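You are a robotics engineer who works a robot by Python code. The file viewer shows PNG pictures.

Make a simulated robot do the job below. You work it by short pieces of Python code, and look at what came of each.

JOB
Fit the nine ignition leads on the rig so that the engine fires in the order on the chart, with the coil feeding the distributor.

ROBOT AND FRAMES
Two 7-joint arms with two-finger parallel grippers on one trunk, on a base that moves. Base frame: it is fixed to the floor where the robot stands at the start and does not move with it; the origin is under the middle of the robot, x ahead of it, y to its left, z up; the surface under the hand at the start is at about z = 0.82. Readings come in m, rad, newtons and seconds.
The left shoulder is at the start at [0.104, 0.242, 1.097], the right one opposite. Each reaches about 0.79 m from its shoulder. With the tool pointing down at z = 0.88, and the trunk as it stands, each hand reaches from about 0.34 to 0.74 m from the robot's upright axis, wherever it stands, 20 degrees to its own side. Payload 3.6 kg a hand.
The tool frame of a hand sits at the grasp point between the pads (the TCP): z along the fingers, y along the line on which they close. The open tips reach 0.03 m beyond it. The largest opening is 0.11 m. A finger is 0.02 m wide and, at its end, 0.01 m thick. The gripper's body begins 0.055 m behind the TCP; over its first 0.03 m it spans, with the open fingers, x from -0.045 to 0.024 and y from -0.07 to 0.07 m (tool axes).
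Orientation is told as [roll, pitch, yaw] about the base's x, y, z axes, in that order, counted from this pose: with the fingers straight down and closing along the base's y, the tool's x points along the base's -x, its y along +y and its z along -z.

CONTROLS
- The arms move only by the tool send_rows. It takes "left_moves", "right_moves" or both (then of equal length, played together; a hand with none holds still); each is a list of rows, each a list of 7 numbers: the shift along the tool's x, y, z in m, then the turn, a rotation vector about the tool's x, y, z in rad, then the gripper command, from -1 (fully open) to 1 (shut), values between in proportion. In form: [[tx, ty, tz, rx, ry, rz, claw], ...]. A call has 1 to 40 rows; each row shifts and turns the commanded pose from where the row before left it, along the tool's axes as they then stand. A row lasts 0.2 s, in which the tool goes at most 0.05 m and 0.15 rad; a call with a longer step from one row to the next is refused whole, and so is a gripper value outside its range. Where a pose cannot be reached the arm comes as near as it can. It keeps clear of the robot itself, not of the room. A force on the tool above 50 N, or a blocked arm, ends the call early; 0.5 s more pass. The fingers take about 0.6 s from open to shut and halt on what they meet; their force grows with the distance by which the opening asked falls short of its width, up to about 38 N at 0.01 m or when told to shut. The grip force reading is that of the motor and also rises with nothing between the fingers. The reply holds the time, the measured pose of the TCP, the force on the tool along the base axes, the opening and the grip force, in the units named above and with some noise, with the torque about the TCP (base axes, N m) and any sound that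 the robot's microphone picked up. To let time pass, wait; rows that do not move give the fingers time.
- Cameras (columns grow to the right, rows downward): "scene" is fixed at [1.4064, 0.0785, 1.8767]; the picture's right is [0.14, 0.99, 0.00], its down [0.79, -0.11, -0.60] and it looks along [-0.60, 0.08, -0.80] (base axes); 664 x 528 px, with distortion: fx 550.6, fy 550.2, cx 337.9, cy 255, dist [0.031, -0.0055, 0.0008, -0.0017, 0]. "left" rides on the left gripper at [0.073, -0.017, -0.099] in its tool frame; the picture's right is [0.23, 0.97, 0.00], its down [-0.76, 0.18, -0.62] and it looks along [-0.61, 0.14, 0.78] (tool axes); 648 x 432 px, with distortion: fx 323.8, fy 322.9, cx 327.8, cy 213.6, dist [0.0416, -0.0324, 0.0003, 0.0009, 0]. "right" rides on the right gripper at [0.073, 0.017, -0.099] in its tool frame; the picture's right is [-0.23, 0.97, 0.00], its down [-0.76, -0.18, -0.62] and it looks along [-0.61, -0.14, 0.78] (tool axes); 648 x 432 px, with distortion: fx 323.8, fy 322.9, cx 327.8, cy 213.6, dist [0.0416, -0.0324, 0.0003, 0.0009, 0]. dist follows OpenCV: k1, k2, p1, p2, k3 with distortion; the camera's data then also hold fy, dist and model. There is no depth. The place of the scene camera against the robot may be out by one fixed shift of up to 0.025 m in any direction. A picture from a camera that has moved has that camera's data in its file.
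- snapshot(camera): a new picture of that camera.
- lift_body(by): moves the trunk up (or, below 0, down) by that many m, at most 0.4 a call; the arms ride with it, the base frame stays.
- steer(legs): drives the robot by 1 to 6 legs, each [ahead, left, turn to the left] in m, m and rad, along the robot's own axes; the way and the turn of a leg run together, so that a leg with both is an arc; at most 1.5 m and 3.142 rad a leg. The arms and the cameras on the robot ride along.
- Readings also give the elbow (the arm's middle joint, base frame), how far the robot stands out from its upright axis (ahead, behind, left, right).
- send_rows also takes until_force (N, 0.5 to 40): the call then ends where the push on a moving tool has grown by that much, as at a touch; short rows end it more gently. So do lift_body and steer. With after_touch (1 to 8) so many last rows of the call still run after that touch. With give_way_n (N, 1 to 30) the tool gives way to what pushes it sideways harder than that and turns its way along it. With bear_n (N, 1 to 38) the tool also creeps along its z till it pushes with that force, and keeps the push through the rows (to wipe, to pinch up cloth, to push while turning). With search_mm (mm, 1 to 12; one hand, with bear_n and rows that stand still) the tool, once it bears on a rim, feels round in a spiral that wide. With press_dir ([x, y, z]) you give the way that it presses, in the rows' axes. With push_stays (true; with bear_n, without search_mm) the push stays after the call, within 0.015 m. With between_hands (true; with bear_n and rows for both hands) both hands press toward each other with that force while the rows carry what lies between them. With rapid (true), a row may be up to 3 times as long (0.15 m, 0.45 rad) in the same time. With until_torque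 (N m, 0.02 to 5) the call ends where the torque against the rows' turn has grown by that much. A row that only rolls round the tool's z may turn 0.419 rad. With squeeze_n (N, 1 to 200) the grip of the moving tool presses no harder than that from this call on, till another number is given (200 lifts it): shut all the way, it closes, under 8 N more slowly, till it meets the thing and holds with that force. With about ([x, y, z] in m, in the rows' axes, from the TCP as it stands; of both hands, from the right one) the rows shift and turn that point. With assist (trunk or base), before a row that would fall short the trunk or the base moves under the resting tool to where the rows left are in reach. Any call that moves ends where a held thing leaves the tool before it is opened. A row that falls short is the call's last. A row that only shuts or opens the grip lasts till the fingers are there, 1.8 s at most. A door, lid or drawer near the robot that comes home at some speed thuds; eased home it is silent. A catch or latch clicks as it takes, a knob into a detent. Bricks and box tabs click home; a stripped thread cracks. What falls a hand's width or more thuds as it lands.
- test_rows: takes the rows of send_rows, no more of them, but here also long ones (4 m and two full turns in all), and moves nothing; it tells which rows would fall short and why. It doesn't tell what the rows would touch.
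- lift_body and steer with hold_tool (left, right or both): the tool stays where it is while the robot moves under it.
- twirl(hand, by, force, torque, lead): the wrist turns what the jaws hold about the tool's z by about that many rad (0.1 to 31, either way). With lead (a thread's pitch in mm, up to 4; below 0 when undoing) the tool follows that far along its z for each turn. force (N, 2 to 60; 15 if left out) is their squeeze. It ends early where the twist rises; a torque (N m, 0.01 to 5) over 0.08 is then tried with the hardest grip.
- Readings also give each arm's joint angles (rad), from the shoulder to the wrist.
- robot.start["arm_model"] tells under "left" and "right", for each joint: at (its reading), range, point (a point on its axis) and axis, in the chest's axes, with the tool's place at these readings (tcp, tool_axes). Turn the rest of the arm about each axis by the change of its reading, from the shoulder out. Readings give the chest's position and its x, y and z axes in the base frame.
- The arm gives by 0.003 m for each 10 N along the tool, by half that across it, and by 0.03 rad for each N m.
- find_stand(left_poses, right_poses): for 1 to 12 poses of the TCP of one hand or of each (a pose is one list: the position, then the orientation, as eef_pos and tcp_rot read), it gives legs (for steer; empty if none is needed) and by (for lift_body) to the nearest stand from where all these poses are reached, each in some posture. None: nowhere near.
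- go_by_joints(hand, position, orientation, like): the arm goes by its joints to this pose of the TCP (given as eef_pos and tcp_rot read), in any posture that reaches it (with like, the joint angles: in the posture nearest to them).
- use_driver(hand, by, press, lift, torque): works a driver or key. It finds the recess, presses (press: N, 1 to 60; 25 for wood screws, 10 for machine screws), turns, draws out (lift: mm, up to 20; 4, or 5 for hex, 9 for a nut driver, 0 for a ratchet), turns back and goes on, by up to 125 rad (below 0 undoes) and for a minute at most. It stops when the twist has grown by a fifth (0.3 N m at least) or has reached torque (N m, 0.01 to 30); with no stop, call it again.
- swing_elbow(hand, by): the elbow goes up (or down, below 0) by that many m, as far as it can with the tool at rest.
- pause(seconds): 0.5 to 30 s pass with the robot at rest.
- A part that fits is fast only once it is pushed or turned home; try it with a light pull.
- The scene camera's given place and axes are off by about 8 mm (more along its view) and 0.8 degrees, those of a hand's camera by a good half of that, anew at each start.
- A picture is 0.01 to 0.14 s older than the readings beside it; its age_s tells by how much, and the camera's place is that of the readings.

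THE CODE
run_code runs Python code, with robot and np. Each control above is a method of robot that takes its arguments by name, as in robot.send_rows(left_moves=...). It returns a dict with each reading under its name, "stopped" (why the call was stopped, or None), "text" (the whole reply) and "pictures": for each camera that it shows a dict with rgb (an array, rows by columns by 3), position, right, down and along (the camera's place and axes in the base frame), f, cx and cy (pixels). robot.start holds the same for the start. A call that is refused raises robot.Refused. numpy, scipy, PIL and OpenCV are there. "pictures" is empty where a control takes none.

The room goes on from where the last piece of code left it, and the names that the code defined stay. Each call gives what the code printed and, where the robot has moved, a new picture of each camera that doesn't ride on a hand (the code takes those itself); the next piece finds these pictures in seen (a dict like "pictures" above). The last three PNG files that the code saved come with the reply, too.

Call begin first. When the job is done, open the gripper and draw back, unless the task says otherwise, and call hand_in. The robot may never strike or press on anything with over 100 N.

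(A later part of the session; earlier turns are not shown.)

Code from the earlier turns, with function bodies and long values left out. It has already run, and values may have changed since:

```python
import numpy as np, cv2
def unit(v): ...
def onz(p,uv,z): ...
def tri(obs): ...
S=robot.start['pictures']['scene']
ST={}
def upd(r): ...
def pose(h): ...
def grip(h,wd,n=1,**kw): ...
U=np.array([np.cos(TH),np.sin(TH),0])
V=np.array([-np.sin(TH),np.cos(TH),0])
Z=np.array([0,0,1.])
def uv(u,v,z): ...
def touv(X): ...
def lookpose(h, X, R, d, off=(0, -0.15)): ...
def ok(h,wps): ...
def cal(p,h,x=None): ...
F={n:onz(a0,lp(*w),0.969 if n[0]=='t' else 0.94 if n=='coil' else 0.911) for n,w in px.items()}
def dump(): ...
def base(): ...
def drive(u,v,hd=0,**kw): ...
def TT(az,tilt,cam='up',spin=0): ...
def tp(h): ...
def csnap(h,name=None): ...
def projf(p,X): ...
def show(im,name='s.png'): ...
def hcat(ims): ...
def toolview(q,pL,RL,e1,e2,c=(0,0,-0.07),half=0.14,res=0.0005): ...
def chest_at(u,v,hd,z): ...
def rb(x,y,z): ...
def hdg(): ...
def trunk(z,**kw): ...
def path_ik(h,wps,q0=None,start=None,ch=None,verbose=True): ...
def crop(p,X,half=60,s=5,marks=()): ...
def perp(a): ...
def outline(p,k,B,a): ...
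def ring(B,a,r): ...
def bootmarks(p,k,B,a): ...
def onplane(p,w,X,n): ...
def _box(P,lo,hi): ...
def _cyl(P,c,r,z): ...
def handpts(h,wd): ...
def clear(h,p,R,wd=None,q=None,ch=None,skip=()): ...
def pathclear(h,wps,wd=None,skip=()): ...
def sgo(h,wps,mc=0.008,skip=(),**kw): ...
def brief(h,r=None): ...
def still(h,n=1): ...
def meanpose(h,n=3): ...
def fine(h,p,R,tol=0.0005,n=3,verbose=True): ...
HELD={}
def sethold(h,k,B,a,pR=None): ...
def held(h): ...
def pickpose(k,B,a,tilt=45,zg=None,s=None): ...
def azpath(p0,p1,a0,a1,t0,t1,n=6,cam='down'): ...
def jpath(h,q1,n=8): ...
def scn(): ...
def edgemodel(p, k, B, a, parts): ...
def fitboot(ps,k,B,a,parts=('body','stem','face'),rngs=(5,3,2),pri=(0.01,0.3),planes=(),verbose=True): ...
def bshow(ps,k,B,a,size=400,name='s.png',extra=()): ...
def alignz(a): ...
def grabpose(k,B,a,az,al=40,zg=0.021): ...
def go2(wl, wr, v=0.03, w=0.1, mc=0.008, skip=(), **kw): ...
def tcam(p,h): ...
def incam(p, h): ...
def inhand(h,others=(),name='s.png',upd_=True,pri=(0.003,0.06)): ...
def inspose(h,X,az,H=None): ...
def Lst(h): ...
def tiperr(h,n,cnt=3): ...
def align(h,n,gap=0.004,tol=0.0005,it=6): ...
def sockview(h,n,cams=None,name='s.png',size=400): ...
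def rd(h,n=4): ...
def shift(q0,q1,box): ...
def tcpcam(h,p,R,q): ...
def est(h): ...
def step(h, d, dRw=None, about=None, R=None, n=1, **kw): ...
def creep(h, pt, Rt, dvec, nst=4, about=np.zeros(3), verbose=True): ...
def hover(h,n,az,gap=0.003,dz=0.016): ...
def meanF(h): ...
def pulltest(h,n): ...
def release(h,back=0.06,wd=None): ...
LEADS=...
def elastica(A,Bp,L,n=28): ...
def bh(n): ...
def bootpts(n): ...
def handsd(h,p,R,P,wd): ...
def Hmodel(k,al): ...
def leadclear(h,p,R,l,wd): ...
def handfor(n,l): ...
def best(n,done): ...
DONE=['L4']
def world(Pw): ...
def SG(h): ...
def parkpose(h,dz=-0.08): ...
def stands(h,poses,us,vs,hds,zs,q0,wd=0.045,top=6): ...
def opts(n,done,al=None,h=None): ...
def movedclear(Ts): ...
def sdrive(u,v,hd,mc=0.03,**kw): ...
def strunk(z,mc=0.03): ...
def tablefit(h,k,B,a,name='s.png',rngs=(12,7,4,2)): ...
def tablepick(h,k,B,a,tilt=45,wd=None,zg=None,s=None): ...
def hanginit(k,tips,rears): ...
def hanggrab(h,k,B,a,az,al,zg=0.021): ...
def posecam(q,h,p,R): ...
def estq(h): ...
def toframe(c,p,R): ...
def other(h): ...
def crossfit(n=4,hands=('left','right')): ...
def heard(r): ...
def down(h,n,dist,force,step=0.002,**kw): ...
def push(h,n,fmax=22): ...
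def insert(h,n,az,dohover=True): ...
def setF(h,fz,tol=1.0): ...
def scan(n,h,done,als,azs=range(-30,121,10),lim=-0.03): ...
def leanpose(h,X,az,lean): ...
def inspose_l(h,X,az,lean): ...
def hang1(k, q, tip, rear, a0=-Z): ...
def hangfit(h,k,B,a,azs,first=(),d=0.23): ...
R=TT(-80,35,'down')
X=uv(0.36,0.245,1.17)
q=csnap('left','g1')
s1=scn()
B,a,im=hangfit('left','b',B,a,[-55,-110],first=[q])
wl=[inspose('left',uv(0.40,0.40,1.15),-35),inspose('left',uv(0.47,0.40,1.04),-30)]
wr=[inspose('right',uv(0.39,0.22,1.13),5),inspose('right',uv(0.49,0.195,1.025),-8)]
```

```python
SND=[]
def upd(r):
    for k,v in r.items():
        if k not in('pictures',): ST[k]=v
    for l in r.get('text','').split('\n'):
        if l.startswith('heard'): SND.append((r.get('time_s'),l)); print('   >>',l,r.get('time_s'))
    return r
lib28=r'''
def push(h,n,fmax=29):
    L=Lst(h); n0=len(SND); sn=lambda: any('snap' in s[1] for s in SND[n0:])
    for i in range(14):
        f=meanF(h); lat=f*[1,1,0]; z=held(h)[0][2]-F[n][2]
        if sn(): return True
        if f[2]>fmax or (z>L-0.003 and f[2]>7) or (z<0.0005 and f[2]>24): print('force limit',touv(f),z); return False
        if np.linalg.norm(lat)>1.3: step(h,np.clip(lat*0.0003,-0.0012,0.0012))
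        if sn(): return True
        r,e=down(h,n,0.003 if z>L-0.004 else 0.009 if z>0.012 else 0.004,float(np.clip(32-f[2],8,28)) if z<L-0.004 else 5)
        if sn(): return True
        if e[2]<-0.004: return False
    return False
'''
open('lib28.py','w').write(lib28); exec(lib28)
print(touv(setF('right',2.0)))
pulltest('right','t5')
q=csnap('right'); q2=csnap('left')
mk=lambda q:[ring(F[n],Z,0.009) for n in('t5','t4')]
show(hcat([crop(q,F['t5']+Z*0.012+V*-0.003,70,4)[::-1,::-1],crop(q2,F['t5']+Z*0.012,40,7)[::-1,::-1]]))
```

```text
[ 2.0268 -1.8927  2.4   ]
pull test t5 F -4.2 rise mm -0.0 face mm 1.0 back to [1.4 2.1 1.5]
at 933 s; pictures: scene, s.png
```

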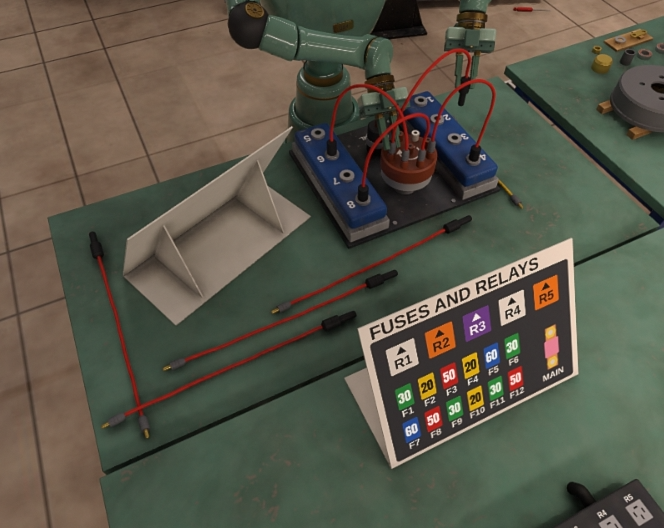

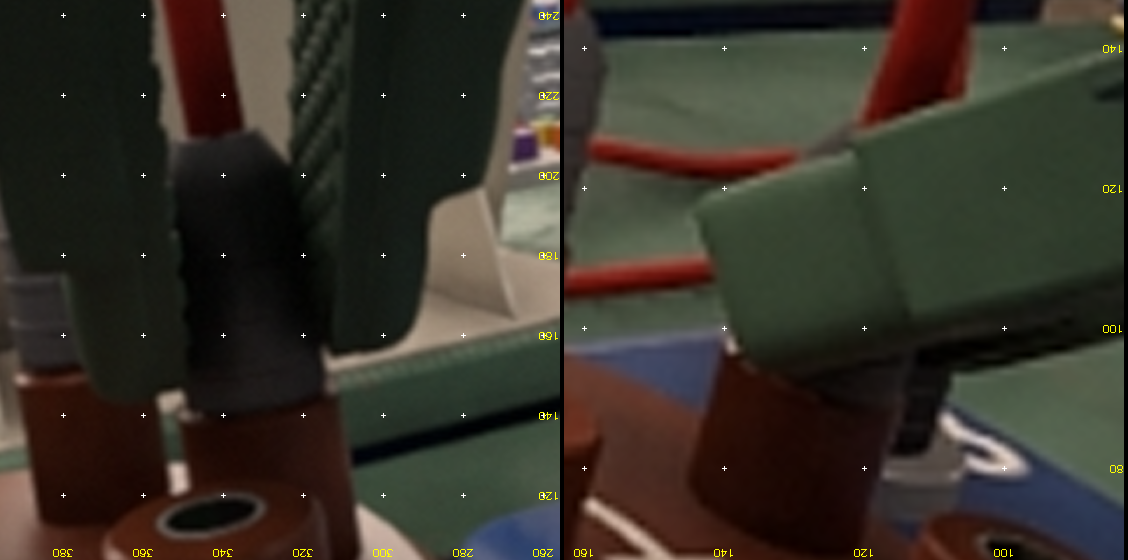

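```python
release('right',back=0.045)
q=csnap('right'); q2=csnap('left')
im=hcat([crop(q,F['t5']+Z*0.012+V*0.01,50,5)[::-1,::-1],crop(q2,F['t5']+Z*0.012+U*0.015,42,6)[::-1,::-1]]); show(im,'s2.png')
sgo('right',[(uv(0.38,0.20,1.10),TT(0,45,'down')),(uv(0.30,0.08,1.22),TT(40,38,'down')),(uv(0.30,-0.04,1.25),TT(55,35,'down'))],v=0.02)
sgo('left',[inspose('left',F['w3']+Z*0.075,-30)],v=0.012)
s=insert('left','w3',-30)
```

```text
right t 934.3 uvz [0.5016 0.1865 1.0004] az -9 tilt 48 F [-0.3 -0.  -0.6] w 0.0267 gf 0.0 q [ 1.3  0.3 -1.8  1.6  0.9 -1.6  2.3] 
right t 937.0 uvz [0.4567 0.1933 1.0315] az -9 tilt 48 F [0.1 0.3 0. ] w 0.0267 gf 0.1 q [ 1.3  0.3 -1.8  1.8  1.  -1.9  2.4] 
Traceback (most recent call last):
  File "code84", line 5, in <module>
    sgo('right',[(uv(0.38,0.20,1.10),TT(0,45,'down')),(uv(0.30,0.08,1.22),TT(40,38,'down')),(uv(0.30,-0.04,1.25),TT(55,35,'down'))],v=0.02)
    ~~~^^^^^^^^^^^^^^^^^^^^^^^^^^^^^^^^^^^^^^^^^^^^^^^^^^^^^^^^^^^^^^^^^^^^^^^^^^^^^^^^^^^^^^^^^^^^^^^^^^^^^^^^^^^^^^^^^^^^^^^^^^^^^^^^^^^^
Exception: right hand would fall short: row 4, 5, 6, 7 (row 4: joint 4 at its end (1 is at the shoulder); short by 0.032 m and 0.122 rad; another posture of the arm reaches the last pose; with assist the robot looks for a place from which the rows are in reach)
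at 937 s; pictures: scene, s2.png
```

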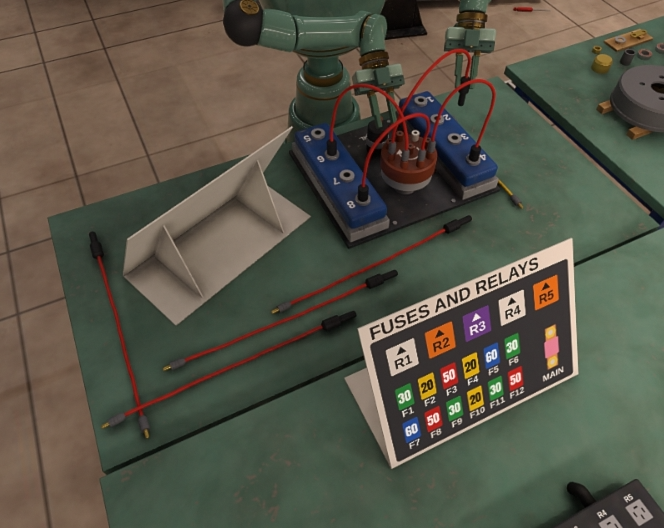

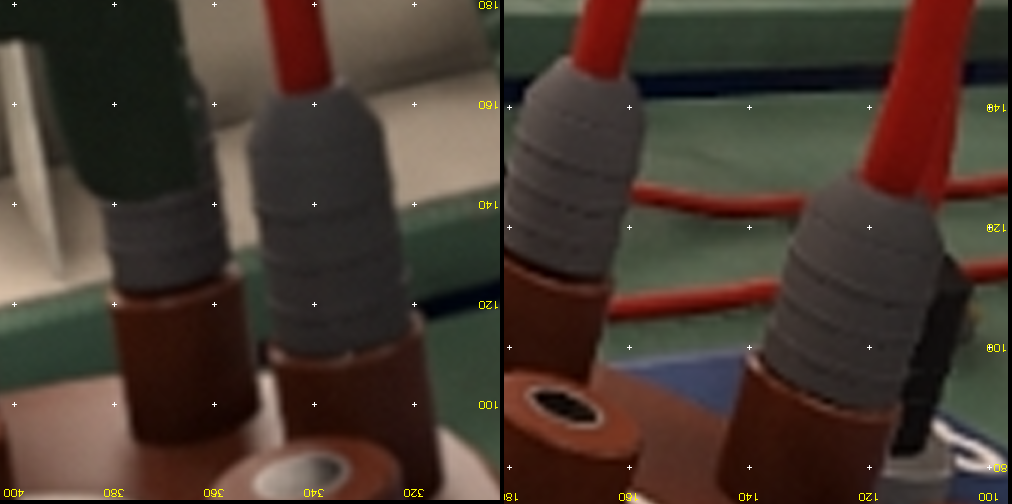

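```python
sgo('right',[(uv(0.41,0.20,1.11),TT(0,42,'down')),(uv(0.38,0.15,1.24),TT(40,35,'down')),(uv(0.36,-0.02,1.27),TT(60,35,'down'))],v=0.02,mc=0.0)
lib29=r'''
def insert(h,n,az,dohover=True):
    if dohover: hover(h,n,az)
    im0=sockview(h,n,name=None,size=300)
    r,e=down(h,n,0.010,4,step=0.001)
    s=push(h,n); print('SNAP' if s else 'NOT SEATED',n)
    if s:
        f=meanF(h); down(h,n,0.002 if f[2]>17 else 0.0035,12,step=0.001); meanF(h)
        s=pulltest(h,n)
    show(hcat([im0,sockview(h,n,name=None,size=300)]),'ins_'+n+'.png')
    return s
'''
open('lib29.py','w').write(lib29); exec(lib29)
sgo('left',[inspose('left',F['w3']+Z*0.075,-30)],v=0.012)
s=insert('left','w3',-30)
```

```text
right t 942.0 uvz [ 0.3615 -0.0198  1.269 ] az 60 tilt 35 F [ 0.1  0.4 -0.1] w 0.0267 gf 0.1 q [ 1.6  1.3 -1.1  2.1  2.4 -1.6  0.2] 
left t 943.3 uvz [0.4818 0.3937 1.0228] az -29 tilt 41 F [-0.2  0.1 -0.7] w 0.0218 gf 37.9 q [ 0.8  0.7 -1.   1.8  1.  -1.2  0.8] 
left t 944.2 uvz [0.4807 0.3924 1.0123] az -28 tilt 41 F [ 0.4  0.3 -0.2] w 0.0218 gf 38.1 q [ 0.8  0.7 -1.1  1.8  1.  -1.2  0.8] 
creep: last correction mm [-0.2  0.1 -0. ] total [ 0.6 -0.1 -1.6]
   [-1.2  0.8 36.7] F [-1.   0.1 -0.2] stop
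   [-0.7  1.  28.6] F [-4.   1.9  1.6] 
   [-0.8 -0.  20.6] F [-0.8 -0.2  3.2] 
   [-0.9  0.7 15.7] F [-0.8  1.4 14. ] 
   [-1.  -0.2  7.1] F [-2.   1.2 11. ] 
   [-2.3 -0.2  2.6] F [ 0.3  0.1 10.8] 
   >> heard: snap 962.2
SNAP w3
   [-0.4 -0.1  1.8] F [-1.7  0.9 15.3] 
pull test w3 F -6.2 rise mm -1.9 face mm -0.1 back to [-1.   0.8  1.4]
at 980 s; pictures: scene, ins_w3.png
```

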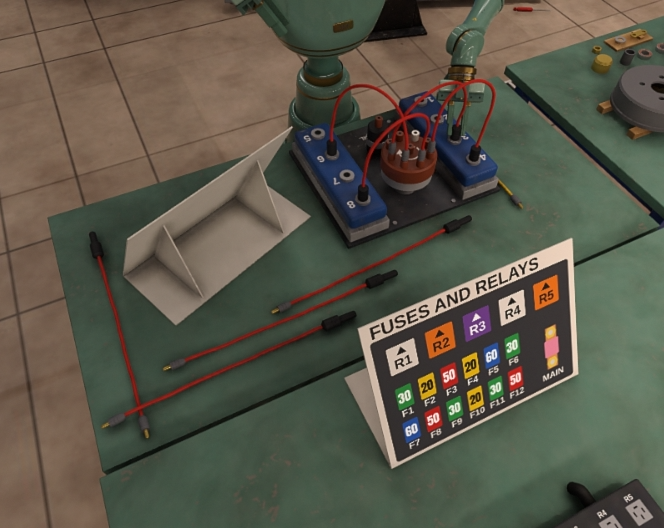

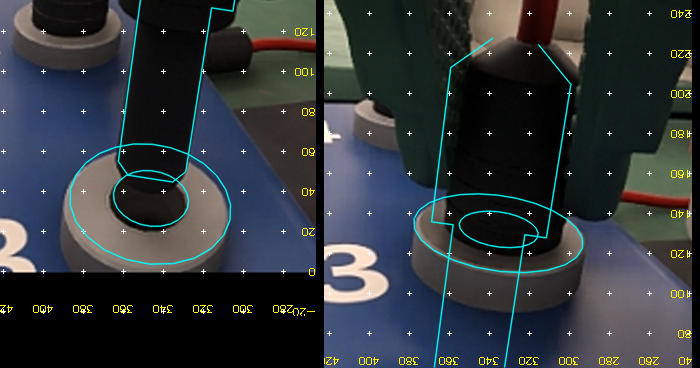

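```python
release('left'); DONE.append('L3')
sgo('left',[(uv(0.37,0.46,1.12),TT(-40,40,'down')),(uv(0.34,0.50,1.26),TT(-55,35,'down'))],v=0.02,mc=0.0)
grip('left',0.11); grip('right',0.11); im0=csnap('left')['rgb'][::-1,::-1]
strunk(1.42)
sdrive(-0.2,-0.3,0)
sdrive(-0.2,-1.0,0)
sgo('right',[(rb(0.42,-0.28,1.2),TT(30,20,'down'))])
q=csnap('right','f0'); show(hcat([im0,q['rgb'][::-1,::-1]]))
```

```text
left t 980.9 uvz [0.482  0.3953 0.949 ] az -30 tilt 41 F [-0.4  0.   0.4] w 0.036 gf 0.1 q [ 0.7  0.7 -1.1  1.7  0.9 -1.   0.7] 
left t 984.2 uvz [0.4275 0.4251 0.9904] az -30 tilt 41 F [-0.   0.9 -0.1] w 0.036 gf 0.0 q [ 0.7  0.9 -1.   2.   0.9 -1.1  0.9] 
left t 987.9 uvz [0.3395 0.496  1.2618] az -55 tilt 35 F [-0.1  0.7 -0.6] w 0.036 gf 0.1 q [ 1.3  1.3 -0.8  2.3  2.2 -1.6  0.5] 
left t 988.6 uvz [0.3394 0.4964 1.2615] az -55 tilt 35 F [ 0.7 -0.2  1. ] w 0.1097 gf 0.1 q [ 1.3  1.3 -0.8  2.3  2.2 -1.6  0.5] 
right t 989.4 uvz [ 0.3613 -0.0201  1.2684] az 59 tilt 35 F [0.3 0.5 0.3] w 0.1099 gf 0.1 q [ 1.6  1.3 -1.1  2.1  2.4 -1.6  0.2] 
chest [-0.1084, 0.2293, 1.4196] [0.9536, 0.3003, -0.019] None
base uv [-0.1982 -0.3047] 0.8 None
base uv [-0.1965 -0.9999] 1.2 None
right t 1002.7 uvz [ 0.2293 -1.2689  1.2018] az 30 tilt 20 F [0.8 0.4 0.6] w 0.1099 gf 0.0 q [ 1.1  1.2 -1.1  2.1  1.7 -1.6  0.9]
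at 1003 s; pictures: scene, s.png
```

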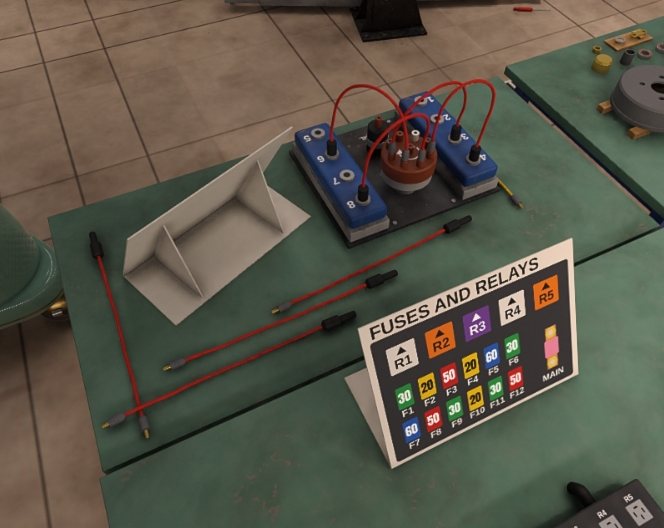

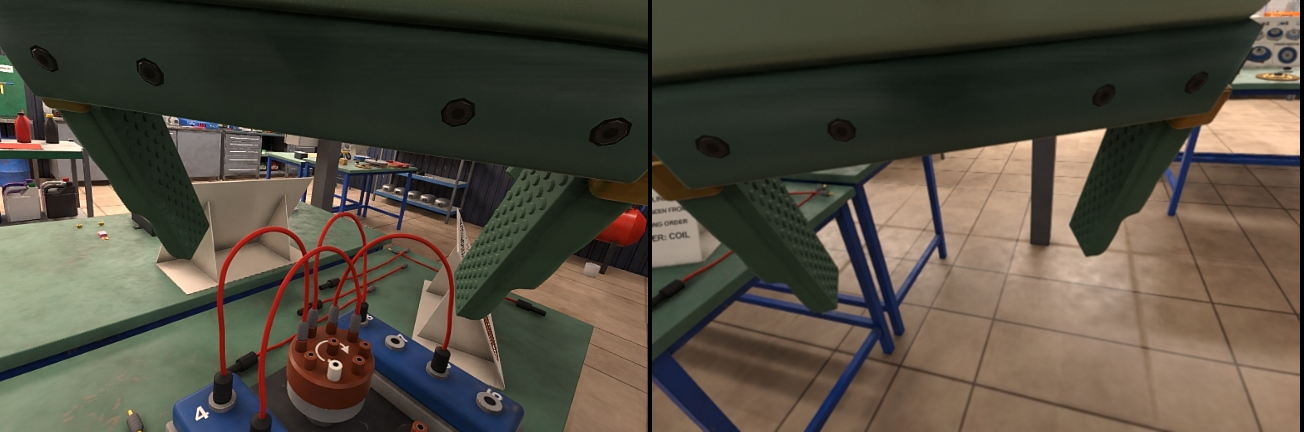

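```python
for w in [(410,79),(398,97),(355,173),(259,187)]: print(touv(onz(q,w,0)))
Sc=cal(S,'scene'); s1=scn()
B=uv(0.836,-0.579,0.8285); a=unit(uv(0.03,-1,0))
p,R=pickpose('g',B,a)
o=stands('left',[(p+Z*0.1,R),(p,R)],[0.45,0.55,0.65],[-0.97],[0,20],[1.22,1.3],[1.1,0.8,-1.1,1.2,1.8,-2.0,1.8])
o=stands('left',[(p+Z*0.1,R),(p,R)],[0.45,0.55,0.65],[-0.97],[0,20],[1.22,1.3],[1.1,0.8,-1.1,1.2,-1.5,1.5,-1.8])
```

```text
[ 0.8665 -0.5796  0.    ]
[ 0.9675 -0.5859  0.    ]
[ 1.5424 -0.5754  0.    ]
[ 1.806 -1.128  0.   ]
(0.65, -0.97, 0, 1.22, 0.1, (0.039, 'chart'), [1.25, 1.8, -2.11, 1.85, 2.77, -1.01, 1.1])
(0.45, -0.97, 0, 1.3, 0.37, (-0.008, 'chart'), [0.33, 0.78, -0.22, 0.95, 2.2, -1.86, 1.76])
(0.55, -0.97, 20, 1.3, 0.43, (-0.016, 'chart'), [0.56, 0.68, -0.63, 1.03, 2.21, -1.84, 1.77])
(0.65, -0.97, 20, 1.3, 0.39, (-0.018, 'chart'), [0.26, 0.96, -0.62, 1.39, 2.28, -1.63, 1.68])
(0.55, -0.97, 0, 1.22, 0.04, (0.014, 'chart'), [0.77, 1.58, -1.47, 1.67, 2.82, -1.09, 1.28])
(0.45, -0.97, 20, 1.22, 0.31, (-0.035, 'chart'), [0.9, 0.63, -0.76, 0.99, 2.32, -1.94, 1.97])
(0.65, -0.97, 0, 1.22, 0.34, (0.054, 'chart'), [0.86, 1.76, -1.8, 1.85, -0.76, 0.95, -2.66])
(0.65, -0.97, 0, 1.3, 0.25, (0.066, 'chart'), [0.2, 1.48, -1.27, 1.57, -0.68, 0.92, -2.75])
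(0.55, -0.97, 0, 1.22, 0.55, (0.014, 'chart'), [0.55, 1.58, -1.25, 1.67, -0.9, 1.09, -2.45])
(0.55, -0.97, 0, 1.3, 0.52, (0.002, 'chart'), [0.22, 1.27, -0.92, 1.35, -1.12, 1.2, -2.48])
(0.45, -0.97, 0, 1.3, 0.5, (-0.014, 'chart'), [0.6, 1.01, -1.03, 0.95, -1.36, 1.47, -2.5])
(0.55, -0.97, 20, 1.3, 0.53, (-0.018, 'chart'), [0.84, 0.82, -1.3, 1.03, -1.48, 1.5, -2.47])
at 1003 s; pictures: none, as the robot has not moved
```

```python
p,R=pickpose('g',B,a,tilt=0,zg=0.023,s=-0.013); print(clear('left',p,R,0.036))
o=stands('left',[(p+Z*0.1,R),(p,R)],[0.7,0.85,1.0],[-1.0],[60,90],[1.25,1.35],[1.1,0.8,-1.1,1.6,1.8,-1.8,1.2])
```

```text
(0.0015, 'table')
(0.7, -1.0, 60, 1.35, 0.65, (0.086, 'chart'), [0.8, 0.25, -1.28, 1.13, 1.31, -1.55, 1.87])
(0.85, -1.0, 60, 1.35, 0.63, (0.091, 'chart'), [0.63, 0.71, -1.24, 1.6, 1.29, -1.51, 1.87])
(0.85, -1.0, 90, 1.25, 0.61, (0.11, 'chart'), [1.15, 0.21, -1.53, 1.46, 1.6, -1.74, 1.84])
(1.0, -1.0, 90, 1.25, 0.62, (0.154, 'chart'), [1.09, 0.64, -1.45, 1.72, 1.58, -1.69, 1.64])
(1.0, -1.0, 90, 1.35, 0.84, (0.154, 'chart'), [0.77, 0.44, -1.28, 1.27, 1.34, -1.52, 1.3])
(1.0, -1.0, 60, 1.35, 0.45, (0.136, 'chart'), [0.41, 1.09, -1.15, 1.77, 1.25, -1.24, 1.64])
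at 1003 s; pictures: none, as the robot has not moved
```

```python
sgo('right',[parkpose('right',-0.06)]); sgo('left',[parkpose('left',-0.06)])
sdrive(0.9,-1.0,80)
R=pickpose('g',B,a,tilt=0)[1]
sgo('left',[(uv(0.80,-0.62,1.15),R)])
strunk(1.3)
sgo('left',[(p+Z*0.10+a*0.07,R)]); grip('left',0.07,2)
B,a=tablefit('left','g',B,a)
```

```text
right t 1004.1 uvz [ 0.1694 -1.2926  1.3615] az 56 tilt 35 F [-0.8  0.  -0.1] w 0.1099 gf 0.0 q [ 1.2  1.5 -0.8  2.2  2.4 -1.5  0.2] 
left t 1005.0 uvz [ 0.1558 -0.6932  1.3596] az -53 tilt 35 F [-0.1  1.1  0.7] w 0.1097 gf 0.0 q [ 1.2  1.5 -0.8  2.2  2.3 -1.5  0.3] 
base uv [ 0.8913 -1.0154] 78.5 None
left t 1017.8 uvz [ 0.7983 -0.6208  1.151 ] az 2 tilt 0 F [ 0.2  0.  -0.7] w 0.1097 gf 0.1 q [ 1.2  0.8 -1.4  2.1  1.9 -2.   2.1] 
chest [1.1534, -0.6805, 1.3006] [-0.1009, 0.9928, -0.0642] None
left t 1020.7 uvz [ 0.8391 -0.6357  0.951 ] az -167 tilt 0 F [-0.1  0.3  0. ] w 0.1097 gf 0.0 q [ 1.3  0.6 -1.8  2.   1.7 -1.6  2.2] 
left t 1021.7 uvz [ 0.8387 -0.6353  0.9506] az -57 tilt 0 F [-0.9  0.5 -0.3] w 0.0704 gf 0.0 q [ 1.3  0.6 -1.8  2.   1.7 -1.6  2.1] 
fit g [ 0.8371 -0.5764  0.8284] [ 0.0725 -0.9974  0.0032] med res 0.24 n 38 / 38
at 1022 s; pictures: scene, s.png
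```

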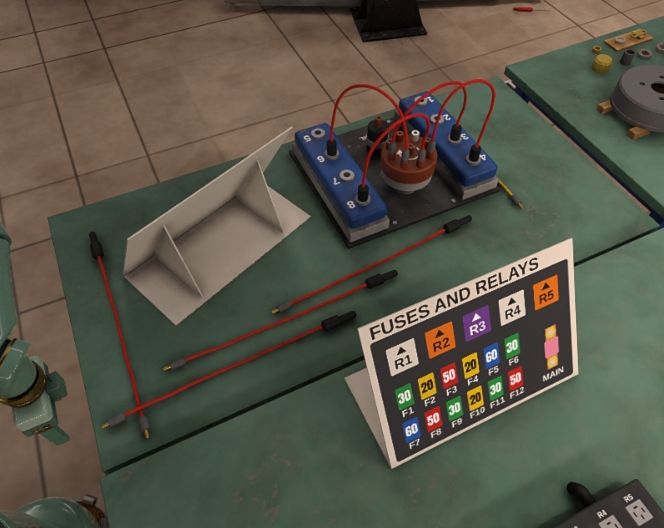

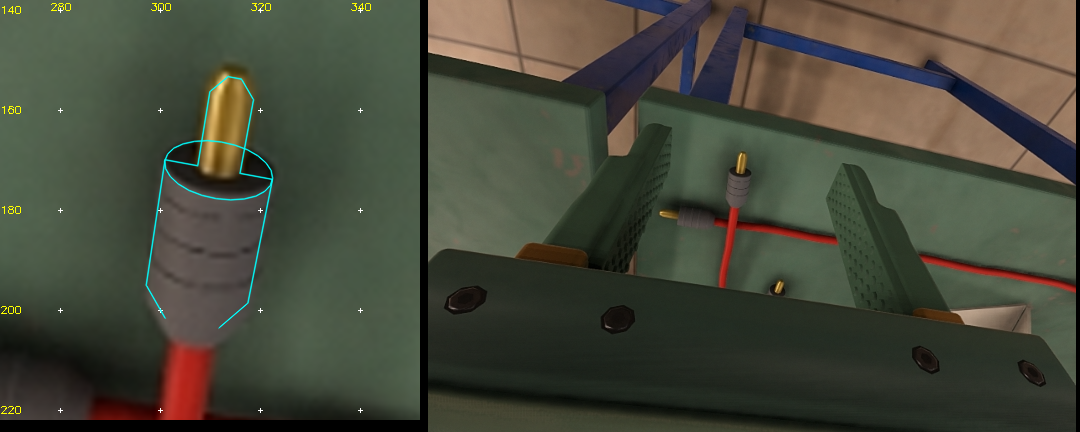

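```python
_=tablepick('left','g',B,a,tilt=0,zg=0.0225,s=-0.013)
sgo('left',[(uv(0.83,-0.55,1.10),TT(80,10,'down'))],v=0.012,w=0.06)
strunk(1.58)
sgo('left',[(rb(0.42,0.16,1.55),TT(hdg()-60,30,'down'))],v=0.012,w=0.06)
show(scn()['rgb'],'s2.png')
sdrive(-0.2,-1.05,0)
sdrive(-0.2,0.2,0)
sdrive(-0.12,0.2,0)
sgo('left',[(uv(0.33,0.34,1.58),TT(-90,40,'down'))],v=0.01,w=0.05)
R=TT(80,35,'down'); X=uv(0.33,0.20,1.19)
sgo('right',[(lookpose('right',X,R,0.32,(0,-0.25)),R)],v=0.02)
upd(robot.pause(seconds=8))
q=csnap('right','g1'); s1=scn(); show(q['rgb'],'s2.png')
```

```text
left t 1022.5 uvz [ 0.8386 -0.6356  0.9511] az -57 tilt 0 F [-0.6 -0.5  0.8] w 0.0362 gf 0.1 q [ 1.3  0.6 -1.8  2.   1.7 -1.6  2.1] 
left t 1024.0 uvz [ 0.8357 -0.5632  0.8838] az 158 tilt 0 F [-0.6 -1.4  0.8] w 0.0362 gf 0.1 q [ 1.2  0.5 -1.7  1.6  1.6 -1.5  1.8] 
fit g [ 0.8368 -0.5775  0.8284] [ 0.0626 -0.998  -0.0045] med res 0.46 n 35 / 38
creep: last correction mm [-0.4 -0.3  0.1] total [ 0.1 -1.7  1. ]
left t 1029.2 uvz [ 0.8357 -0.5635  0.8501] az -30 tilt 0 F [-0.6 -1.2  2. ] w 0.0362 gf 0.8 q [ 1.1  0.5 -1.7  1.5  1.5 -1.4  1.8] stopped in row 9 (left hand): the force on the tool changed by as much as was asked; the commanded pose now lies on the row's line, as far along as the tool got
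off plan mm [0.7 0.  0.2]
left t 1030.8 uvz [ 0.8364 -0.5644  0.8503] az 139 tilt 0 F [0.2 0.3 0.8] w 0.0145 gf 37.8 q [ 1.1  0.5 -1.7  1.5  1.5 -1.4  1.8] 
in hand [0.0129 0.0008 0.0227] [1.     0.0024 0.0024] alpha 89.9
left t 1032.7 uvz [ 0.8366 -0.5638  0.8902] az 139 tilt 0 F [ 0.8  0.2 -1.5] w 0.0145 gf 37.8 q [ 1.2  0.6 -1.7  1.6  1.6 -1.5  1.9] 
left in hand B [0.0127 0.0005 0.0218] dB mm [-0.2  0.5 -0.9] a [0.99   0.0145 0.1402] alpha 81.9 tip [0.0286 0.0007 0.024 ]
left t 1036.9 uvz [ 0.8287 -0.5497  1.0999] az 81 tilt 10 F [-0.2  0.4 -0.4] w 0.0145 gf 37.8 q [ 1.6  0.7 -1.6  2.   1.9 -1.8  1.9] 
chest [1.1558, -0.7014, 1.5788] [-0.1011, 0.9949, -0.0019] None
left t 1045.6 uvz [ 0.8161 -0.5711  1.552 ] az 18 tilt 30 F [ 0.  -0.6 -0.5] w 0.0145 gf 38.0 q [ 1.7  0.9 -1.3  2.   2.3 -1.6  0.6] 
base uv [-0.214  -1.0689] 0.6 None
base uv [-0.2006  0.1936] 0.6 None
base uv [-0.1264  0.2   ] 0.7 None
left t 1069.6 uvz [0.3282 0.3384 1.5805] az -90 tilt 40 F [ 0.9 -1.2 -1. ] w 0.0145 gf 38.0 q [ 1.6  0.8 -1.2  1.6  2.6 -1.8 -0.1] 
right t 1073.2 uvz [0.2895 0.0475 1.3126] az 80 tilt 35 F [0.  0.7 0.2] w 0.1099 gf 0.1 q [ 0.7  0.8 -0.7  2.   1.8 -1.6 -0.1]
at 1081 s; pictures: scene, s.png, s2.png
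```

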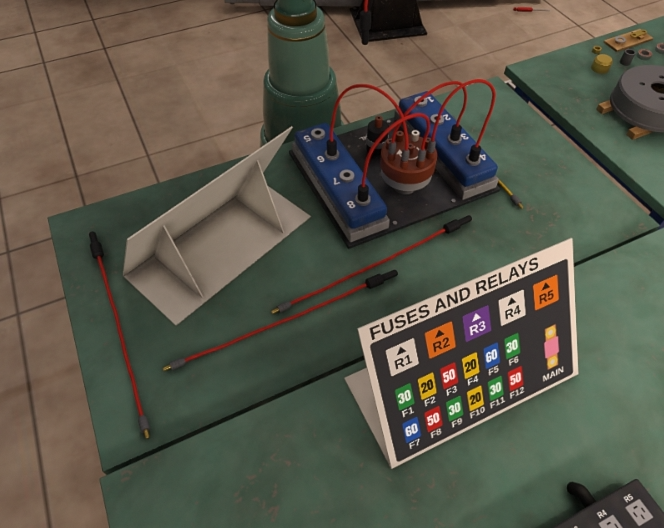

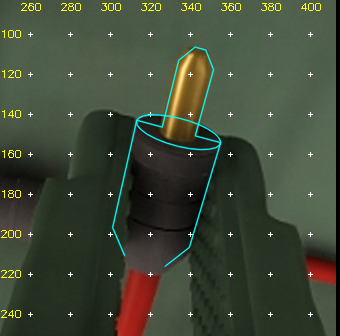

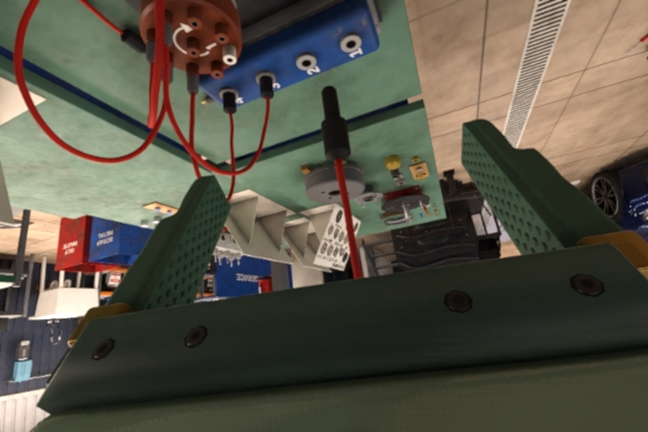

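```python
scan('w7','right',DONE,[20,25,30,35,42],azs=range(15,135,8),lim=-0.035)
scan('t6','left',DONE,[40,50],lim=0)
```

```text
w7 right ['L6', 'L3'] 15/20:L6-18 23/20:L6-21 31/20:L6-22 39/20:L6-16 47/20:L6-11 55/20:[chart11]L6-6 63/20:[chart3]L6-3 103/20:[chart2] 111/20:L8+7 119/20:L8+2 127/20:L8-4 15/25:L6-22 23/25:L6-21 31/25:L6-18 39/25:L6-16 47/25:[chart10]L6-9 55/25:[chart2]L6-5 111/25:L8+7 119/25:L8+2 127/25:L8-5 15/30:L6-22 23/30:L6-17 31/30:L6-14 39/30:L6-15 47/30:[chart3]L6-10 111/30:L8+7 119/30:L8+2 127/30:L8-5 15/35:L6-24 23/35:L6-12 31/35:L6-15 39/35:[chart10]L6-17 111/35:[chart4]L8+7 119/35:[chart7]L8+2 127/35:L8-5 15/42:L6-21 23/42:L6-16 31/42:L6-20 39/42:[chart7]L6-17 119/42:[chart5]L8+2 127/42:L8-5
t6 left ['L6', 'L3'] 20/40:[boot_t57]L6+2 10/40:[t78] 0/40:[t710] -10/40: -20/40: -30/40: -40/40: -50/40:[boot_t512] 20/50:[boot_t57] 10/50:[t79] 0/50:[t711] -10/50: -20/50: -30/50: -40/50: -50/50: -60/50:[boot_t58]L3+5
at 1081 s; pictures: none, as the robot has not moved
```

```python
B,a=hang1('b',q,(328,87),(338,161))
B,a,im=hangfit('right','b',B,a,[55,105],first=[q])
im2=hanggrab('right','b',B,a,85,35,zg=0.022)
show(hcat([im,im2]))
wl=[inspose_l('left',uv(0.33,0.36,1.43),-90,30),inspose_l('left',uv(0.34,0.27,1.24),-90,14)]
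wr=[inspose_l('right',uv(0.32,0.12,1.35),85,3),inspose_l('right',uv(0.32,0.09,1.52),85,6)]
go2(wl,wr,v=0.012,w=0.05)
grip('left',0.03,2); grip('left',0.11,2); HELD.pop('left')
sgo('left',[(pose('left')[0]+uv(-0.01,0.10,0.02),None)],v=0.015)
R=TT(-85,35,'down'); X=uv(0.335,0.27,1.23)
sgo('left',[(lookpose('left',X,R,0.28,(0,-0.25)),R)],v=0.02)
upd(robot.pause(seconds=10))
q=csnap('left','g1'); s1=scn(); show(q['rgb'],'s2.png')
```

```text
fit b [0.3261 0.2007 1.1737] [-0.0157 -0.0271 -0.9995] med res 0.22 n 42 / 42
fit b [0.3255 0.1978 1.178 ] [-0.0018  0.0189 -0.9998] med res 0.26 n 80 / 84
fit b [0.3282 0.2011 1.1753] [-0.0022  0.0159 -0.9999] med res 0.29 n 116 / 126
right t 1088.1 uvz [0.3423 0.1198 1.2556] az 105 tilt 35 F [-0.7 -1.3  0.2] w 0.0602 gf 0.1 q [ 0.8  0.4 -0.9  1.4  2.  -1.7 -0.6] 
creep: last correction mm [-0.1 -0.1 -0.1] total [-0.8 -0.7  2.6]
right t 1093.3 uvz [0.3268 0.1881 1.2123] az 85 tilt 36 F [ 0.  -0.3 -0.1] w 0.0222 gf 38.0 q [ 0.7  0.3 -0.9  1.5  1.5 -1.4 -0.3] 
in hand [ 0.0114 -0.0003  0.0382] [ 0.5721 -0.0036  0.8202] alpha 34.9
right in hand B [0.0118 0.0003 0.0383] dB mm [0.3 0.3 0.1] a [0.6025 0.0103 0.7981] alpha 37.0 tip [0.0371 0.0007 0.0718]
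left t 1100.7 uvz [0.3403 0.2892 1.2601] az -90 tilt 76 F [-0.7 -0.3 -1. ] w 0.0145 gf 37.9 q [ 0.7  0.5 -0.9  1.2  2.6 -1.3 -1.3] 
right t 1100.7 uvz [0.3195 0.0796 1.5586] az 85 tilt 29 F [ 0.1  0.5 -0.6] w 0.0222 gf 37.9 q [ 1.5  0.7 -1.   1.7  2.5 -2.   0.3] 
left t 1101.5 uvz [0.3399 0.289  1.2601] az -90 tilt 76 F [-0.9  0.2 -1. ] w 0.0304 gf 0.2 q [ 0.7  0.5 -0.9  1.2  2.6 -1.3 -1.3] 
left t 1102.5 uvz [0.3401 0.2895 1.26  ] az -90 tilt 76 F [ 0.3  0.1 -0.3] w 0.1099 gf 0.1 q [ 0.7  0.5 -0.9  1.2  2.6 -1.3 -1.3] 
left t 1104.7 uvz [0.3311 0.39   1.2784] az -90 tilt 76 F [-0.4  0.8 -0.8] w 0.1099 gf 0.1 q [ 0.6  0.7 -0.7  1.3  2.6 -1.6 -1.2] 
left t 1106.3 uvz [0.3142 0.3917 1.3326] az -84 tilt 35 F [1.  0.2 0.5] w 0.1099 gf 0.1 q [ 0.9  0.9 -0.9  1.8  2.  -1.5 -0.3]
at 1116 s; pictures: scene, s.png, s2.png
```

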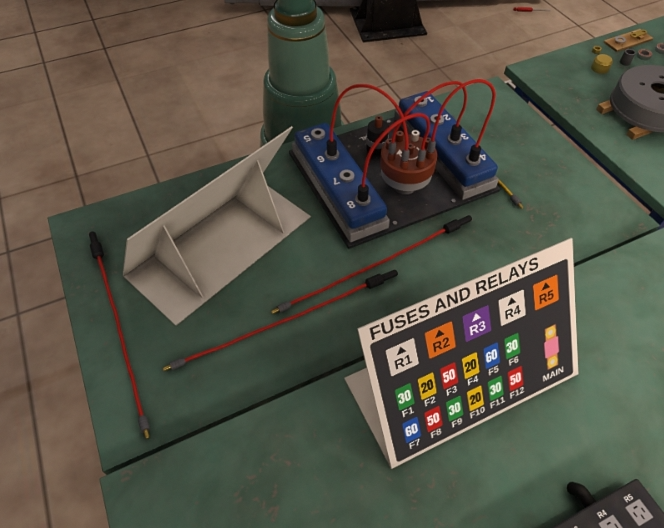

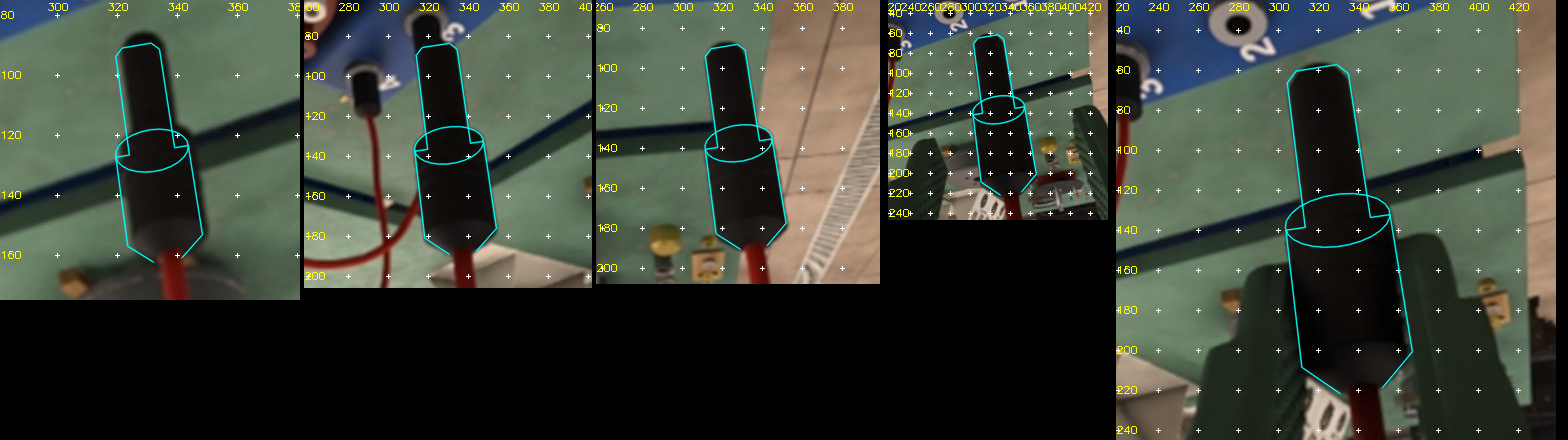

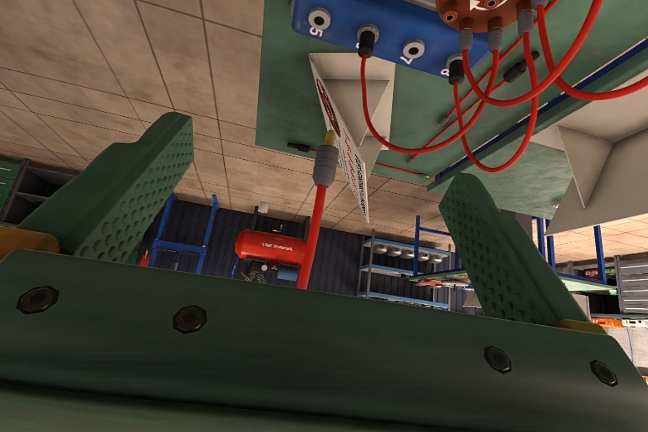

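```python
B,a=hang1('g',q,(331,130),(322,186))
B,a,im=hangfit('left','g',B,a,[-55,-105],first=[q])
im2=hanggrab('left','g',B,a,-100,48)
go2([inspose('left',uv(0.35,0.30,1.25),-70),inspose('left',uv(0.36,0.31,1.25),-45)],[inspose('right',uv(0.34,0.12,1.39),65),inspose('right',uv(0.36,0.16,1.25),45)],v=0.012,w=0.05)
show(hcat([im[:,-290:],crossfit()]))
```

```text
fit g [0.3338 0.2804 1.2507] [-0.0087  0.0724 -0.9973] med res 0.19 n 38 / 38
fit g [0.3344 0.277  1.2482] [-0.0109  0.0892 -0.996 ] med res 0.32 n 76 / 76
fit g [0.3343 0.2774 1.2486] [ 0.0001  0.0808 -0.9967] med res 0.26 n 112 / 114
left t 1122.3 uvz [0.3518 0.3551 1.3249] az -105 tilt 35 F [-0.2  0.9 -0.5] w 0.0505 gf 0.0 q [ 1.   0.6 -1.   1.4  2.2 -1.8 -0.6] 
creep: last correction mm [-0.  -0.1 -0.5] total [ 0.9 -0.3  0.5]
left t 1126.8 uvz [0.3359 0.2904 1.2802] az -101 tilt 44 F [-0.2 -0.4  1.3] w 0.0147 gf 37.9 q [ 0.9  0.5 -1.   1.4  2.1 -1.5 -0.7] 
in hand [0.0126 0.0003 0.0315] [0.7468 0.0033 0.665 ] alpha 48.3
left in hand B [0.0135 0.0001 0.03  ] dB mm [ 0.8  0.1 -1.5] a [ 0.7542 -0.0048  0.6567] alpha 49.0 tip [0.0255 0.     0.0405]
left t 1132.3 uvz [0.3508 0.3213 1.2808] az -45 tilt 48 F [ 0.2  0.  -0.2] w 0.0146 gf 38.0 q [ 0.6  0.7 -0.9  1.9  1.1 -1.1  0.4] 
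right t 1132.3 uvz [0.351  0.1529 1.2879] az 45 tilt 35 F [-0.2 -0.  -0.6] w 0.0222 gf 37.0 q [ 0.8  0.5 -1.   1.8  1.2 -1.5  0.7] 
left tip moved mm [-0.4  0.2  0.8] sd [0.5 0.1 0.6] alpha 48.3 -> 47.4 B [0.0124 0.0003 0.0321]
right tip moved mm [0.1 0.9 1.1] sd [0.4 0.1 0.7] alpha 34.9 -> 35.1 B [0.0114 0.0005 0.0394]
at 1134 s; pictures: scene, s.png
```

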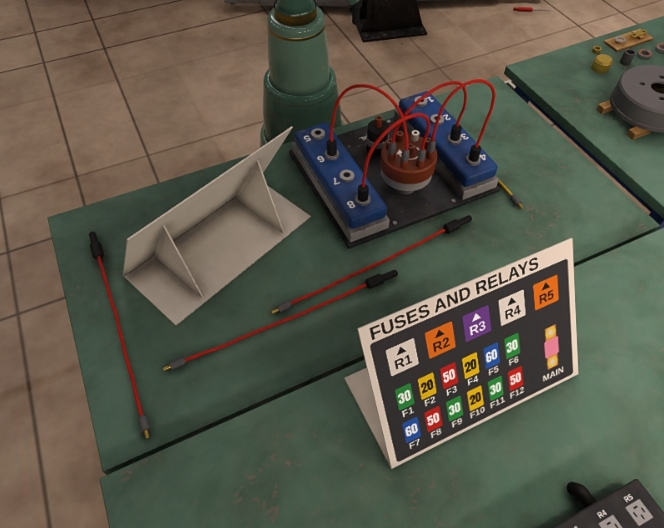

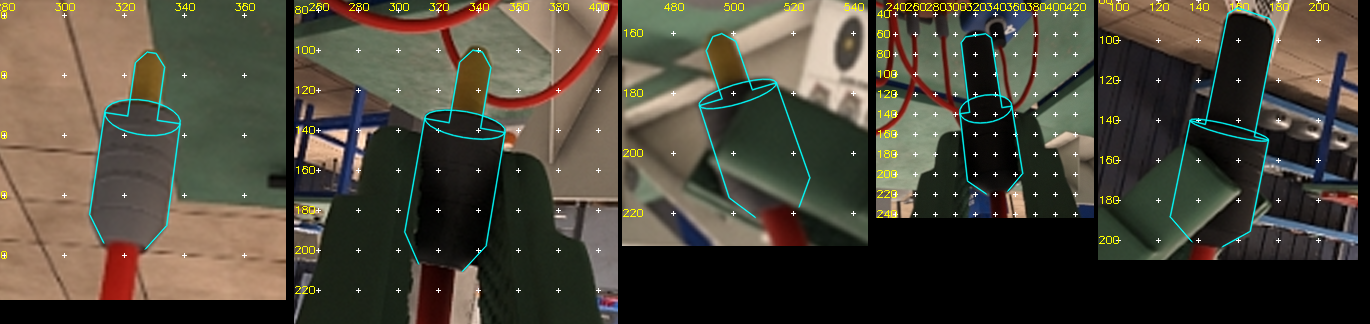

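```python
def allclear(h,p,R,wd,skip=()):
    d={l:round(leadclear(h,p,R,l,wd)[0]*1e3) for l in DONE}; w=clear(h,p,R,wd,skip=tuple(LEADS)+tuple(skip))
    return d,w
for z in (1.14,1.10,1.07,1.04,1.01,0.985,0.965):
    bestv=[]
    for u in np.arange(0.48,0.561,0.01):
        for v in np.arange(0.03,0.091,0.01):
            for az in (20,30,40,50):
                p,R=inspose('right',uv(u,v,z),az); d,w=allclear('right',p,R,0.024)
                bestv.append((min(min(d.values()),w[0]*1e3-10,6)-30*np.hypot(u-0.499,v-0.078)-0.03*abs(az-32),round(u,2),round(v,2),az,d['L6'],d['L8'],w))
    print(z,max(bestv)[1:])
for az in (25,30,35,40):
    for dz in (0.045,0.02,0):
        p,R=inspose('right',F['w7']+Z*dz,az); print(az,dz,allclear('right',p,R,0.024,('w7','bankR')))
```

```text
1.14 (np.float64(0.5), np.float64(0.08), 30, 30, 74, (0.0779, 'chart'))
1.1 (np.float64(0.5), np.float64(0.08), 30, 19, 62, (0.0703, 'chart'))
1.07 (np.float64(0.5), np.float64(0.08), 30, 17, 60, (0.0525, 'chart'))
1.04 (np.float64(0.5), np.float64(0.07), 30, 7, 61, (0.0226, 'chart'))
1.01 (np.float64(0.48), np.float64(0.07), 50, 8, 76, (0.0171, 'chart'))
0.985 (np.float64(0.53), np.float64(0.07), 40, 9, 30, (0.0167, 'chart'))
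0.965 (np.float64(0.54), np.float64(0.08), 30, 12, 21, (0.0226, 'chart'))
25 0.045 ({'L4': 174, 'L8': 63, 'L6': -13, 'L3': 83}, (0.0326, 'chart'))
25 0.02 ({'L4': 174, 'L8': 63, 'L6': -11, 'L3': 88}, (0.0326, 'chart'))
25 0 ({'L4': 175, 'L8': 66, 'L6': -11, 'L3': 91}, (0.0326, 'chart'))
30 0.045 ({'L4': 174, 'L8': 61, 'L6': -16, 'L3': 83}, (0.0254, 'chart'))
30 0.02 ({'L4': 179, 'L8': 61, 'L6': -13, 'L3': 90}, (0.0254, 'chart'))
30 0 ({'L4': 181, 'L8': 64, 'L6': -11, 'L3': 96}, (0.0254, 'chart'))
35 0.045 ({'L4': 175, 'L8': 60, 'L6': -19, 'L3': 84}, (0.0188, 'chart'))
35 0.02 ({'L4': 180, 'L8': 60, 'L6': -15, 'L3': 92}, (0.0188, 'chart'))
35 0 ({'L4': 186, 'L8': 63, 'L6': -14, 'L3': 98}, (0.0188, 'chart'))
40 0.045 ({'L4': 176, 'L8': 59, 'L6': -17, 'L3': 85}, (0.0128, 'chart'))
40 0.02 ({'L4': 181, 'L8': 59, 'L6': -17, 'L3': 94}, (0.0128, 'chart'))
40 0 ({'L4': 187, 'L8': 62, 'L6': -17, 'L3': 100}, (0.0128, 'chart'))
at 1134 s; pictures: none, as the robot has not moved
```

```python
trunk(1.36,hold_tool='both')
drive(-0.04,0.24,0,hold_tool='both')
wl=[inspose('left',uv(0.44,0.27,1.20),-40),inspose('left',uv(0.45,0.25,1.12),-35),inspose('left',uv(0.46,0.24,1.07),-35),inspose('left',uv(0.46,0.235,1.04),-35)]
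wr=[inspose('right',uv(0.48,0.09,1.21),30),inspose('right',uv(0.505,0.075,1.08),30),inspose('right',uv(0.535,0.076,1.035),30),inspose('right',uv(0.54,0.078,0.978),30)]
for h,w in(('left',wl),('right',wr)): print(pathclear(h,w),pathclear(h,w,skip=('L6',)),ok(h,w))
go2(wl,wr,v=0.008,w=0.04,mc=0.002)
sgo('right',[inspose('right',F['w7']+Z*0.062,30)],v=0.004,skip=('L6',),until_force=5)
show(hcat([csnap('left')['rgb'][::-1,::-1],csnap('right')['rgb'][::-1,::-1]]),'s2.png')
show(crop(scn(),uv(0.48,0.12,1.03),90,4))
```

```text
chest [-0.1619, 0.1581, 1.36] [0.9502, 0.3092, -0.0377] None
base uv [-0.039   0.2403] 0.5 None
(0.0361, 'L3') (0.0361, 'L3') (True, 'every row is in reach')
(-0.0018, 'L6') (0.0211, 'L8') (True, 'every row is in reach')
Traceback (most recent call last):
  File "code95", line 7, in <module>
    go2(wl,wr,v=0.008,w=0.04,mc=0.002)
    ~~~^^^^^^^^^^^^^^^^^^^^^^^^^^^^^^^
Exception: clearance right (-0.0018, 'L6')
at 1141 s; pictures: scene
```

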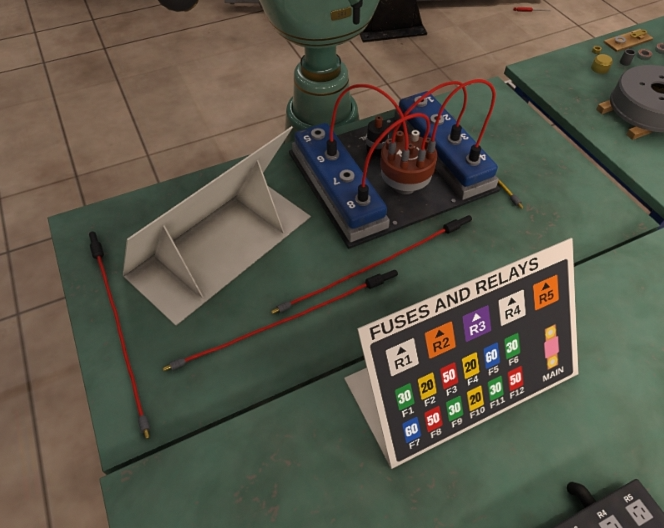

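```python
wr=[inspose('right',uv(0.48,0.08,1.21),30),inspose('right',uv(0.52,0.066,1.08),30),inspose('right',uv(0.538,0.07,1.035),30),inspose('right',uv(0.54,0.076,0.978),30)]
print(pathclear('right',wr),pathclear('right',wr,skip=('L6',)))
go2(wl,wr,v=0.008,w=0.04,mc=0.01,skip=('L6',))
sgo('right',[inspose('right',F['w7']+Z*0.062,30)],v=0.004,skip=('L6',),until_force=5)
show(hcat([csnap('left')['rgb'][::-1,::-1],csnap('right')['rgb'][::-1,::-1]]),'s2.png')
show(crop(scn(),uv(0.48,0.12,1.03),90,4))
```

```text
(0.0003, 'L6') (0.0208, 'chart')
left t 1152.3 uvz [0.448  0.2431 1.0717] az -35 tilt 47 F [0.1 0.5 0.2] w 0.0146 gf 38.0 q [ 0.8  0.4 -1.2  1.9  0.8 -1.3  1. ] 
right t 1152.3 uvz [0.526  0.0699 1.0175] az 29 tilt 35 F [-0.  -0.8  0.2] w 0.0222 gf 36.9 q [ 0.8  0.6 -0.9  1.6  1.1 -1.2  0.6] 
right t 1154.7 uvz [0.4896 0.0699 1.0155] az 29 tilt 35 F [ 0.7 -0.2 -0.4] w 0.0222 gf 36.8 q [ 0.7  0.7 -0.9  1.7  1.1 -1.3  0.7]
at 1155 s; pictures: scene, s2.png, s.png
```

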